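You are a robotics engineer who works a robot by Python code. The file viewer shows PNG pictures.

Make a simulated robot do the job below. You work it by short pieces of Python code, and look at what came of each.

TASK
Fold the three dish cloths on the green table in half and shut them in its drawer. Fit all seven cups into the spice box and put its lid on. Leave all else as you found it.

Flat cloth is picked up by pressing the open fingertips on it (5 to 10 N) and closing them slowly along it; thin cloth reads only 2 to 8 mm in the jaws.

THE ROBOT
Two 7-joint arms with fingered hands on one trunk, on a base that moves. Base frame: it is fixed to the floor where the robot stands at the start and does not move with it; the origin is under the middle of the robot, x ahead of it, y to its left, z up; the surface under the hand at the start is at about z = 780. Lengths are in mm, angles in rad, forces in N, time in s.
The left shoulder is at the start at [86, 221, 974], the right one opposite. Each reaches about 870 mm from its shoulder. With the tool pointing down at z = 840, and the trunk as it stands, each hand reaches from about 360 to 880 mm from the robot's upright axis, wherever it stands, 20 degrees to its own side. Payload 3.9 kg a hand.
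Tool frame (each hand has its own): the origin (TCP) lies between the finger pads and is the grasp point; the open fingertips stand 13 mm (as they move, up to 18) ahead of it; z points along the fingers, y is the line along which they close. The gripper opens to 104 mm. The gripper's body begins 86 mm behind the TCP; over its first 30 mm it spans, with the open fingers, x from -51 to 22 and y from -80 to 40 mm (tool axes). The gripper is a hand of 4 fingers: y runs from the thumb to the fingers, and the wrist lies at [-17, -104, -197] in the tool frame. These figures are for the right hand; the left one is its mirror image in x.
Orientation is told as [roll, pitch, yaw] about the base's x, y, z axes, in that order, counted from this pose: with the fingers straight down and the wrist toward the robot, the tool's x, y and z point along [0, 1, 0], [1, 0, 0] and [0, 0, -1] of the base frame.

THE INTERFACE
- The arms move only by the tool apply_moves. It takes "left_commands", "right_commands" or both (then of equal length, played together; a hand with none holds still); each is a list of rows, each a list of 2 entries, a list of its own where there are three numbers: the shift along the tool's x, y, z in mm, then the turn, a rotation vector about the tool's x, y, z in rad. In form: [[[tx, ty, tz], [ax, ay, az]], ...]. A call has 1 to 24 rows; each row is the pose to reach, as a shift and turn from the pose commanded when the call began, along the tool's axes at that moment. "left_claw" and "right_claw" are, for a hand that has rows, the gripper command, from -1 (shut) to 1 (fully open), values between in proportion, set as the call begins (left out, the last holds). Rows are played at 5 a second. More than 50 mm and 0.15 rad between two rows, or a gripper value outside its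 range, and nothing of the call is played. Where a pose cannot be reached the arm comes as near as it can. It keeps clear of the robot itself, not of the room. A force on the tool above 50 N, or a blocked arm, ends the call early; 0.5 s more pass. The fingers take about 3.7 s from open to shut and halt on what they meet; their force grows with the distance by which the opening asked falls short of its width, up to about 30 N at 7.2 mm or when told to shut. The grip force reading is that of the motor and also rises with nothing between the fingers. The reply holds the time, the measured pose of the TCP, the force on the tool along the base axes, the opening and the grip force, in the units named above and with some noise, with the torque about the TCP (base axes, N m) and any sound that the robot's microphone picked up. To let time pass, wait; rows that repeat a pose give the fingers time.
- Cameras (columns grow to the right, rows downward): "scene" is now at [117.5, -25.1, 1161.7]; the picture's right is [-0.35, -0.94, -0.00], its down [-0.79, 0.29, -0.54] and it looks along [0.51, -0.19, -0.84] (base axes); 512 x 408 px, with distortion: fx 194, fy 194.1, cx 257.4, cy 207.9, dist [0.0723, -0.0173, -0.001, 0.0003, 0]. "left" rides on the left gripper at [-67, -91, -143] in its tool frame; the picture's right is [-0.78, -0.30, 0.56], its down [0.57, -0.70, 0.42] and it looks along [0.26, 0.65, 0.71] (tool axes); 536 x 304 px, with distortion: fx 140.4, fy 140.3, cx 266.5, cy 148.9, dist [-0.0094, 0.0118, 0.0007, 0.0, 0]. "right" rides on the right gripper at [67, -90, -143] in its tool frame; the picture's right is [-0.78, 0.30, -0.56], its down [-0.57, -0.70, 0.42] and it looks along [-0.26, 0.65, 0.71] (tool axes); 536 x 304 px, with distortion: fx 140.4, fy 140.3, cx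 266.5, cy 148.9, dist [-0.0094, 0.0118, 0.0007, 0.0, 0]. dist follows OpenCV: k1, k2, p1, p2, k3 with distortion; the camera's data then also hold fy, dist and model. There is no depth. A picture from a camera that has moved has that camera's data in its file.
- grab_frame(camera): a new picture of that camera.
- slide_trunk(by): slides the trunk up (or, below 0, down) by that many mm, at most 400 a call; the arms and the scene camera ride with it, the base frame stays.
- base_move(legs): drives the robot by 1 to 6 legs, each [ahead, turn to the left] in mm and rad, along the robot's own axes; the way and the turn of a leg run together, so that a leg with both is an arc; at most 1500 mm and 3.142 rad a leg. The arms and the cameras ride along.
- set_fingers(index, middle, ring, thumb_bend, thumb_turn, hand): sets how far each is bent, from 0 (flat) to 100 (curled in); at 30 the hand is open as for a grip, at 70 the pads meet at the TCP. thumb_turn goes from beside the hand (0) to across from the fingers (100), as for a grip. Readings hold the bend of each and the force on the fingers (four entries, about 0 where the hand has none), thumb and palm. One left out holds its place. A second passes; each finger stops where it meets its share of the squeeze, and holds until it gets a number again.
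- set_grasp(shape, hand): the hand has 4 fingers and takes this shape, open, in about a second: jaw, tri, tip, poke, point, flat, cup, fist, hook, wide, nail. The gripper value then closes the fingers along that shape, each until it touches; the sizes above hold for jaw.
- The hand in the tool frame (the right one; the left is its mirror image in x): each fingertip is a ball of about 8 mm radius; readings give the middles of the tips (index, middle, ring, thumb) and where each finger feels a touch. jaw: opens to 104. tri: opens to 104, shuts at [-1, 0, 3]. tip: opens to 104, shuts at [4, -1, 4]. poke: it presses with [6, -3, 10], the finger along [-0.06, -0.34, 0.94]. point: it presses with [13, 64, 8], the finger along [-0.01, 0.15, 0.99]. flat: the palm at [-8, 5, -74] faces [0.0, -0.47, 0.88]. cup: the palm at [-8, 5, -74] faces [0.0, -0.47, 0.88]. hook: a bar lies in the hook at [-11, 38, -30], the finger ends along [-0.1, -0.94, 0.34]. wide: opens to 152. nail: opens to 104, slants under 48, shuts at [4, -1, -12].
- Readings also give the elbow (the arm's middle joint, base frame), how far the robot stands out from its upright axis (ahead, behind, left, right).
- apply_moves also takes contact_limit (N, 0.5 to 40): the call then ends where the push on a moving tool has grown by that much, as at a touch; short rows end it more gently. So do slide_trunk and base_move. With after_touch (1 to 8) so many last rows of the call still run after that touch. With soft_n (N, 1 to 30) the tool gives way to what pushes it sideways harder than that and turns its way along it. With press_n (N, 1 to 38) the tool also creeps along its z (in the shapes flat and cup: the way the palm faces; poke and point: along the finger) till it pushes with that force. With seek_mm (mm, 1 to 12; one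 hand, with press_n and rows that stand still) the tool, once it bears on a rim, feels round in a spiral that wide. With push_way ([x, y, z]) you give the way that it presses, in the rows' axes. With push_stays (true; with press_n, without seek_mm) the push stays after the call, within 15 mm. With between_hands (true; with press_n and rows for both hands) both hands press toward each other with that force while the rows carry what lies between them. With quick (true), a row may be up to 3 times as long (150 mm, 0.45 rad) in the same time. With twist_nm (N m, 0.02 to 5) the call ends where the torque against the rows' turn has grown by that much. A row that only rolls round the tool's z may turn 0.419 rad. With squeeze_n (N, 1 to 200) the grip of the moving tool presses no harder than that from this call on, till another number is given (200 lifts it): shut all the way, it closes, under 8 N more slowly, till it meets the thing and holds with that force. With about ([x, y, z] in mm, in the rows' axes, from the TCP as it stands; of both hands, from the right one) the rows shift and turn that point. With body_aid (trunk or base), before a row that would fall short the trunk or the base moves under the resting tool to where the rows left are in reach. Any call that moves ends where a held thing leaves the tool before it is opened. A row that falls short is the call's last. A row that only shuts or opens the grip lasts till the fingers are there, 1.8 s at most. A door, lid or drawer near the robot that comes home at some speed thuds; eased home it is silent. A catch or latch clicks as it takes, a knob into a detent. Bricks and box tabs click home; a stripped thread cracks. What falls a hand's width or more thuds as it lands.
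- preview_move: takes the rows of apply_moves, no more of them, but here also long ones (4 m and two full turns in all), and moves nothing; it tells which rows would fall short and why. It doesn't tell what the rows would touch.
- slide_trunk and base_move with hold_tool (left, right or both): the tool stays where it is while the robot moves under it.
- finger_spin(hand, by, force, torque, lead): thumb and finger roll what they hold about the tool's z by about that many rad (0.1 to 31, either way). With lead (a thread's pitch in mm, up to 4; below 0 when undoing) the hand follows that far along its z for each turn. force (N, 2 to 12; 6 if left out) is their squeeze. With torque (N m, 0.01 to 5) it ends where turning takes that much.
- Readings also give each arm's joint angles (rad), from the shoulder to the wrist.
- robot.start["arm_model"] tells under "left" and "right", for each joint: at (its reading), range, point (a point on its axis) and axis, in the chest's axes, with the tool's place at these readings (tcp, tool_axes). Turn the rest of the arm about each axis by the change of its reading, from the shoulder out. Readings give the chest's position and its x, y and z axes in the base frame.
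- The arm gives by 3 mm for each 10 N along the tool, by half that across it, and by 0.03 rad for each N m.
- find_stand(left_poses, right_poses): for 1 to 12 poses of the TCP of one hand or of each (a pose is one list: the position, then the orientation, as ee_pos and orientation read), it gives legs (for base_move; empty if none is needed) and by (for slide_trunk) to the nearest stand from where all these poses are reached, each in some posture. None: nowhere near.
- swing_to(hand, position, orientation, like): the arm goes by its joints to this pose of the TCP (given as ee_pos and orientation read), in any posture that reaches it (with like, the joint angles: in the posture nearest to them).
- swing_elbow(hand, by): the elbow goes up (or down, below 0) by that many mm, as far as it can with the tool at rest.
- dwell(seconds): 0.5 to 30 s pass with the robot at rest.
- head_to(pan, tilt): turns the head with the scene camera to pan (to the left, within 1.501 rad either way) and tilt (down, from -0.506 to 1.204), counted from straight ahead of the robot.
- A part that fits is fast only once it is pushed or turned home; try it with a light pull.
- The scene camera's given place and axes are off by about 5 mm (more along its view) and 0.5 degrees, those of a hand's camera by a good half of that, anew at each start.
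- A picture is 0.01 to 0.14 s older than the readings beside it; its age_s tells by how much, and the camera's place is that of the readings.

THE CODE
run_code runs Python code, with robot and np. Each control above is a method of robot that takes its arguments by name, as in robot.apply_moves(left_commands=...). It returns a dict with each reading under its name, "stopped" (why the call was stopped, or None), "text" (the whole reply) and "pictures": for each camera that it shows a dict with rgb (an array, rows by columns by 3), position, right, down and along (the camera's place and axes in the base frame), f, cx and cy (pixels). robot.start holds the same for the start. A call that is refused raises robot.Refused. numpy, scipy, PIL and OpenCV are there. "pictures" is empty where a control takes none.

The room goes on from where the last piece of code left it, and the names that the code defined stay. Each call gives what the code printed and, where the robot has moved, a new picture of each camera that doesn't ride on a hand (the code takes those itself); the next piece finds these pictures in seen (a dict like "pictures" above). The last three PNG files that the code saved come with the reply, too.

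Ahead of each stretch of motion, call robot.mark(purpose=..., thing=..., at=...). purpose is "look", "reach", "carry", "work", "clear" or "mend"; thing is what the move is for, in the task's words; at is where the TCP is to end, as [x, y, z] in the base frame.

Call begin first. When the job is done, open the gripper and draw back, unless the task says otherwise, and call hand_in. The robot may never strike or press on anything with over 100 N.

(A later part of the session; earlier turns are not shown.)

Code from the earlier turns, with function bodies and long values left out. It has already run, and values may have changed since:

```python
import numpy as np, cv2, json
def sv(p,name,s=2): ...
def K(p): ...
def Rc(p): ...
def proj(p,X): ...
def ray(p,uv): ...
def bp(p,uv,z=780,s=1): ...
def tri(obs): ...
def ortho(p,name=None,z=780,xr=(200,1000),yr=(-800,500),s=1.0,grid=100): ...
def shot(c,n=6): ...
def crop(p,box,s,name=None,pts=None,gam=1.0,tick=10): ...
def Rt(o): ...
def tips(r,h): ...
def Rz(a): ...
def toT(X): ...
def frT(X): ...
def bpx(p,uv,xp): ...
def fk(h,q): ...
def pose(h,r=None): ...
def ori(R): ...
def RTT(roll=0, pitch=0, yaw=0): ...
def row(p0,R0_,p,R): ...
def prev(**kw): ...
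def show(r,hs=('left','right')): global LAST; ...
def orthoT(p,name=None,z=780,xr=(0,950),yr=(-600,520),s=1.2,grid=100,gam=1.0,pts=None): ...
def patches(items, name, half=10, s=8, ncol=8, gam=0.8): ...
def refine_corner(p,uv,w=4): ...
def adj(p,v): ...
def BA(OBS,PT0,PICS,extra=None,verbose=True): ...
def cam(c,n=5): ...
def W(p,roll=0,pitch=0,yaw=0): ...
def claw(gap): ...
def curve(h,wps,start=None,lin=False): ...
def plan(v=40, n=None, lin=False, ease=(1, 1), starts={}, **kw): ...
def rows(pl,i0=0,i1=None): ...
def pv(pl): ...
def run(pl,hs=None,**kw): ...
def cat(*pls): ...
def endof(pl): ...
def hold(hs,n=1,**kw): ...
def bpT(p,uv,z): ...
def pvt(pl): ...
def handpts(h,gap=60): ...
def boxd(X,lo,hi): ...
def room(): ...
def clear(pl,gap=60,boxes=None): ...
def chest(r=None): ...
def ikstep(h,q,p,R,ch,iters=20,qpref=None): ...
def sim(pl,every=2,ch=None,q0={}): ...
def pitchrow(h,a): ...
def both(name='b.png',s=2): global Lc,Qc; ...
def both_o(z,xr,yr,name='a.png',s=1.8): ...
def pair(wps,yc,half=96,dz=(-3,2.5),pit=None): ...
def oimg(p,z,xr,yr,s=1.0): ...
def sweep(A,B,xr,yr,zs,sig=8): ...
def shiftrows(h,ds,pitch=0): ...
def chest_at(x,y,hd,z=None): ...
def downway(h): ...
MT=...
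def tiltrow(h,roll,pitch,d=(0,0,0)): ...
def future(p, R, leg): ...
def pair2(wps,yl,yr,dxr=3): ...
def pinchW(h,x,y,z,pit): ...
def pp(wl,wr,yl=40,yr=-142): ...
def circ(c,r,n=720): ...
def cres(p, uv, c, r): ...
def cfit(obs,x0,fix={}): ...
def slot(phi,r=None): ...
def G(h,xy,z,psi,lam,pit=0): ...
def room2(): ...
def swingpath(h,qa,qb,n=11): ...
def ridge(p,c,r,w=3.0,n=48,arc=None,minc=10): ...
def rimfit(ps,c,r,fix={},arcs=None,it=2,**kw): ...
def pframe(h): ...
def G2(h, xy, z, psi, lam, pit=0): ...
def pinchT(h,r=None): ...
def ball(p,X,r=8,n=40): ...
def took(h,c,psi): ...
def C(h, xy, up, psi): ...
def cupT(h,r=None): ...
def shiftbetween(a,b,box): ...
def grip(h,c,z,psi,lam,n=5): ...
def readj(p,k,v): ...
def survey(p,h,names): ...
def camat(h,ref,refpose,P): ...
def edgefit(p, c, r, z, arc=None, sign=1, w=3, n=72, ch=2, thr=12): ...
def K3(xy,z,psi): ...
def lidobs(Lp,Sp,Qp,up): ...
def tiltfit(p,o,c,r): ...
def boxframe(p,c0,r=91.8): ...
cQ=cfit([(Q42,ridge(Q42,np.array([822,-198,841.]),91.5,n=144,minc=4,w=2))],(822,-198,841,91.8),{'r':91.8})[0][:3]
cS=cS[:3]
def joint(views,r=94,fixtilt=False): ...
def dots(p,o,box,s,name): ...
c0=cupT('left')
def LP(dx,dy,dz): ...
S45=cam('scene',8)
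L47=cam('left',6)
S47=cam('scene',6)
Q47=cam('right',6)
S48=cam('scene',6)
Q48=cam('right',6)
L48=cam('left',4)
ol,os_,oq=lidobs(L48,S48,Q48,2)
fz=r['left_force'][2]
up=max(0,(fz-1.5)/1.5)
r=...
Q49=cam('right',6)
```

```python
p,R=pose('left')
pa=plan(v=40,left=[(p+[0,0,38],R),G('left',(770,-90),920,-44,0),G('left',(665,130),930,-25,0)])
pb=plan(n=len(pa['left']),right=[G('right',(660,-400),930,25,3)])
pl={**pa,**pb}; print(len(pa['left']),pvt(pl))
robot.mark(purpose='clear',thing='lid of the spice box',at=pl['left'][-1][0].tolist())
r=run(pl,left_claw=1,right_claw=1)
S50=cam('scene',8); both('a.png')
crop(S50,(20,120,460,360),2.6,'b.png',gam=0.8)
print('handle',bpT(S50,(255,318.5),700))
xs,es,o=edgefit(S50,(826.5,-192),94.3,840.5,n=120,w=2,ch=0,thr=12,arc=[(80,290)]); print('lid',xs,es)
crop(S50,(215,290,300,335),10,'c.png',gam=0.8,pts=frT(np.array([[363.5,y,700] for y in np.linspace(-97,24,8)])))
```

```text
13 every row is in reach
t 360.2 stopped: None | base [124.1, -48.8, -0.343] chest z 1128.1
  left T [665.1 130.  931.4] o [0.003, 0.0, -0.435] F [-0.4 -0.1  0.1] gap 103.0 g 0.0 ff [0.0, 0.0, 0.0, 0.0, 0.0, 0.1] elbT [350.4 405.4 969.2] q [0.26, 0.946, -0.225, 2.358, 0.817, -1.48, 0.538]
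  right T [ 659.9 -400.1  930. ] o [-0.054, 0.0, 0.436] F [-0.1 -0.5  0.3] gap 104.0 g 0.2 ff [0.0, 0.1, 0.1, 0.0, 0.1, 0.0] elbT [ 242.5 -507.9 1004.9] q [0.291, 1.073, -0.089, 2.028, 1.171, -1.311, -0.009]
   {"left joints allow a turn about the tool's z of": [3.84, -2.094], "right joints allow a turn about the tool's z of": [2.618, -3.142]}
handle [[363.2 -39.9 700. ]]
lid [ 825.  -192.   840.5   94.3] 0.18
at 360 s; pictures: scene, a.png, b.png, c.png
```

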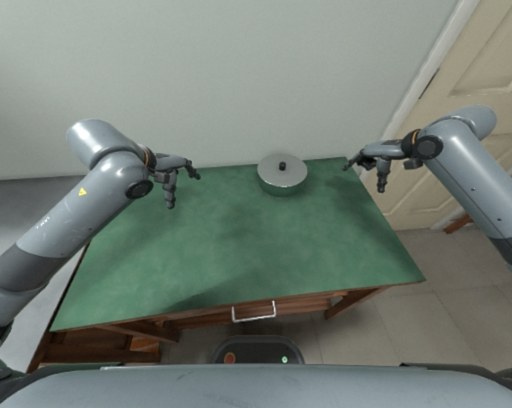

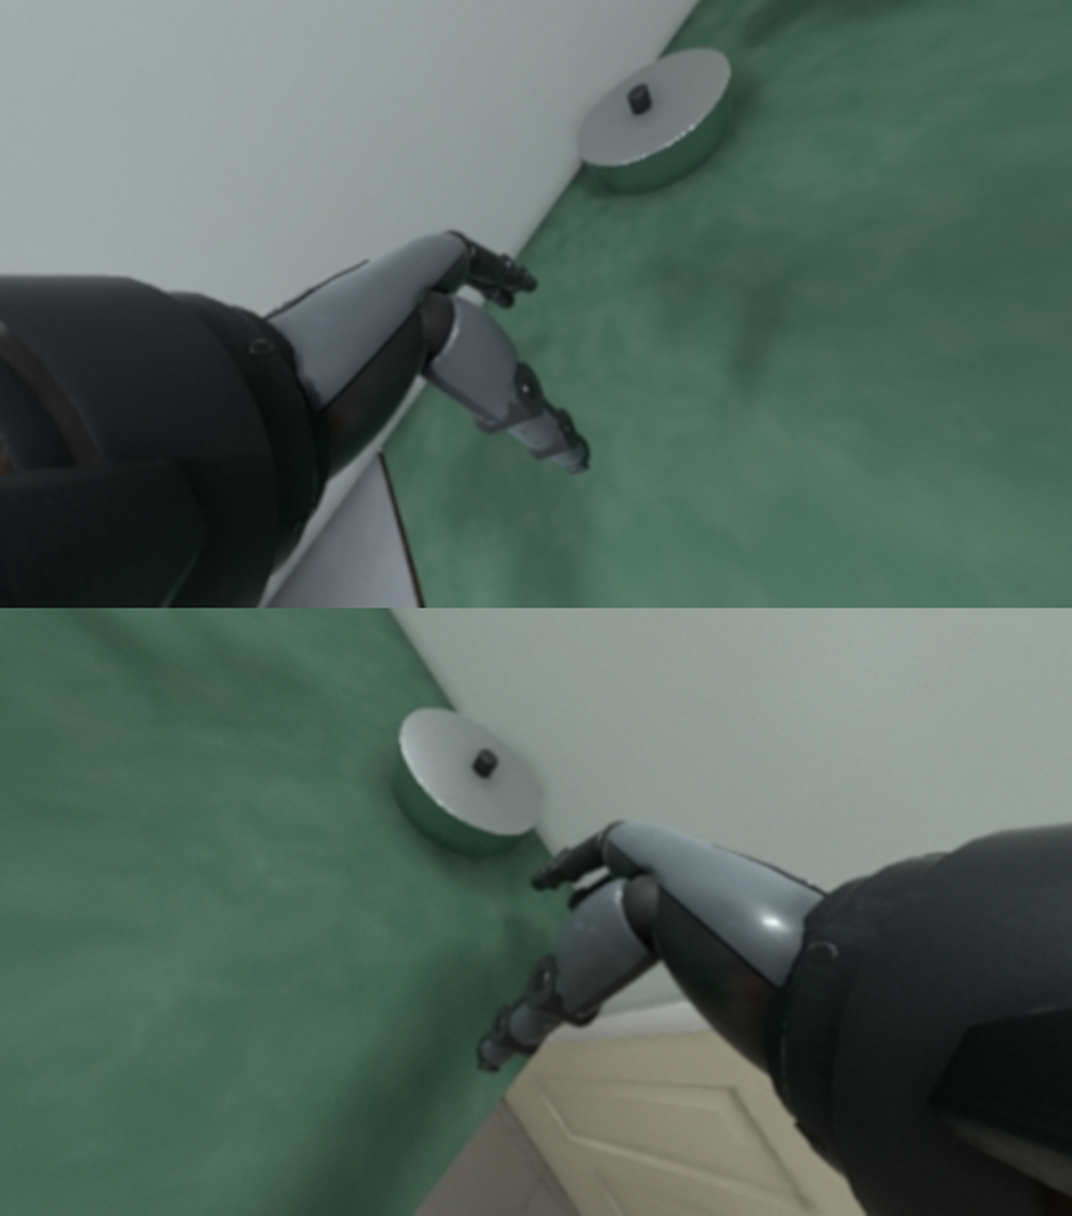

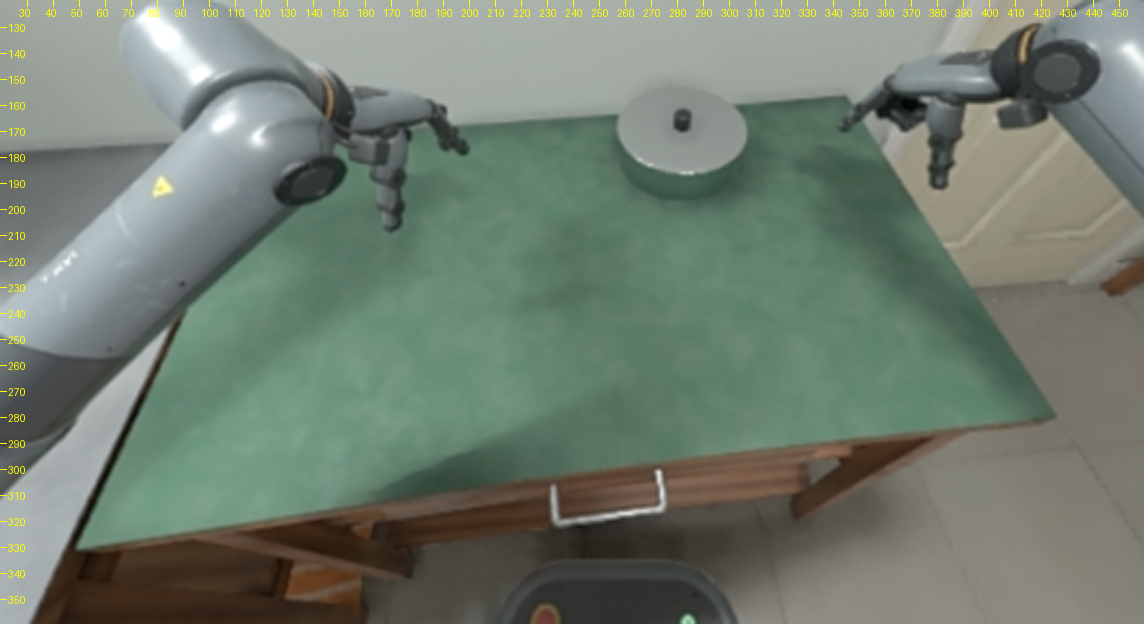

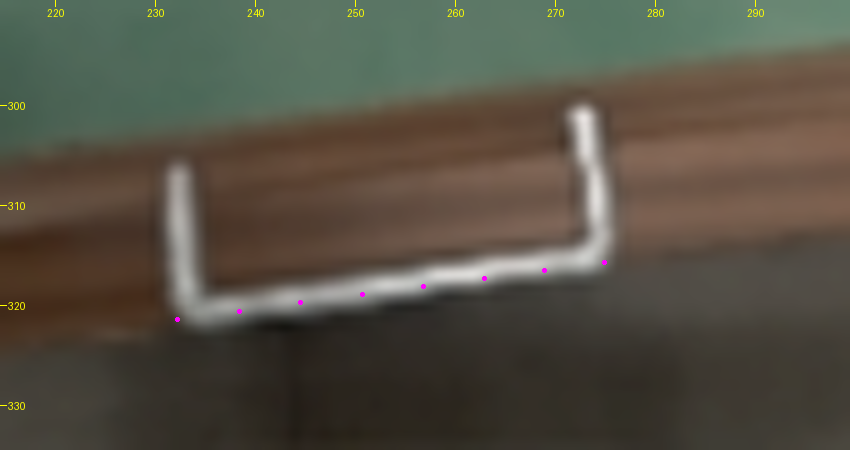

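Request:
hand_in()

```text
Handed in.
```

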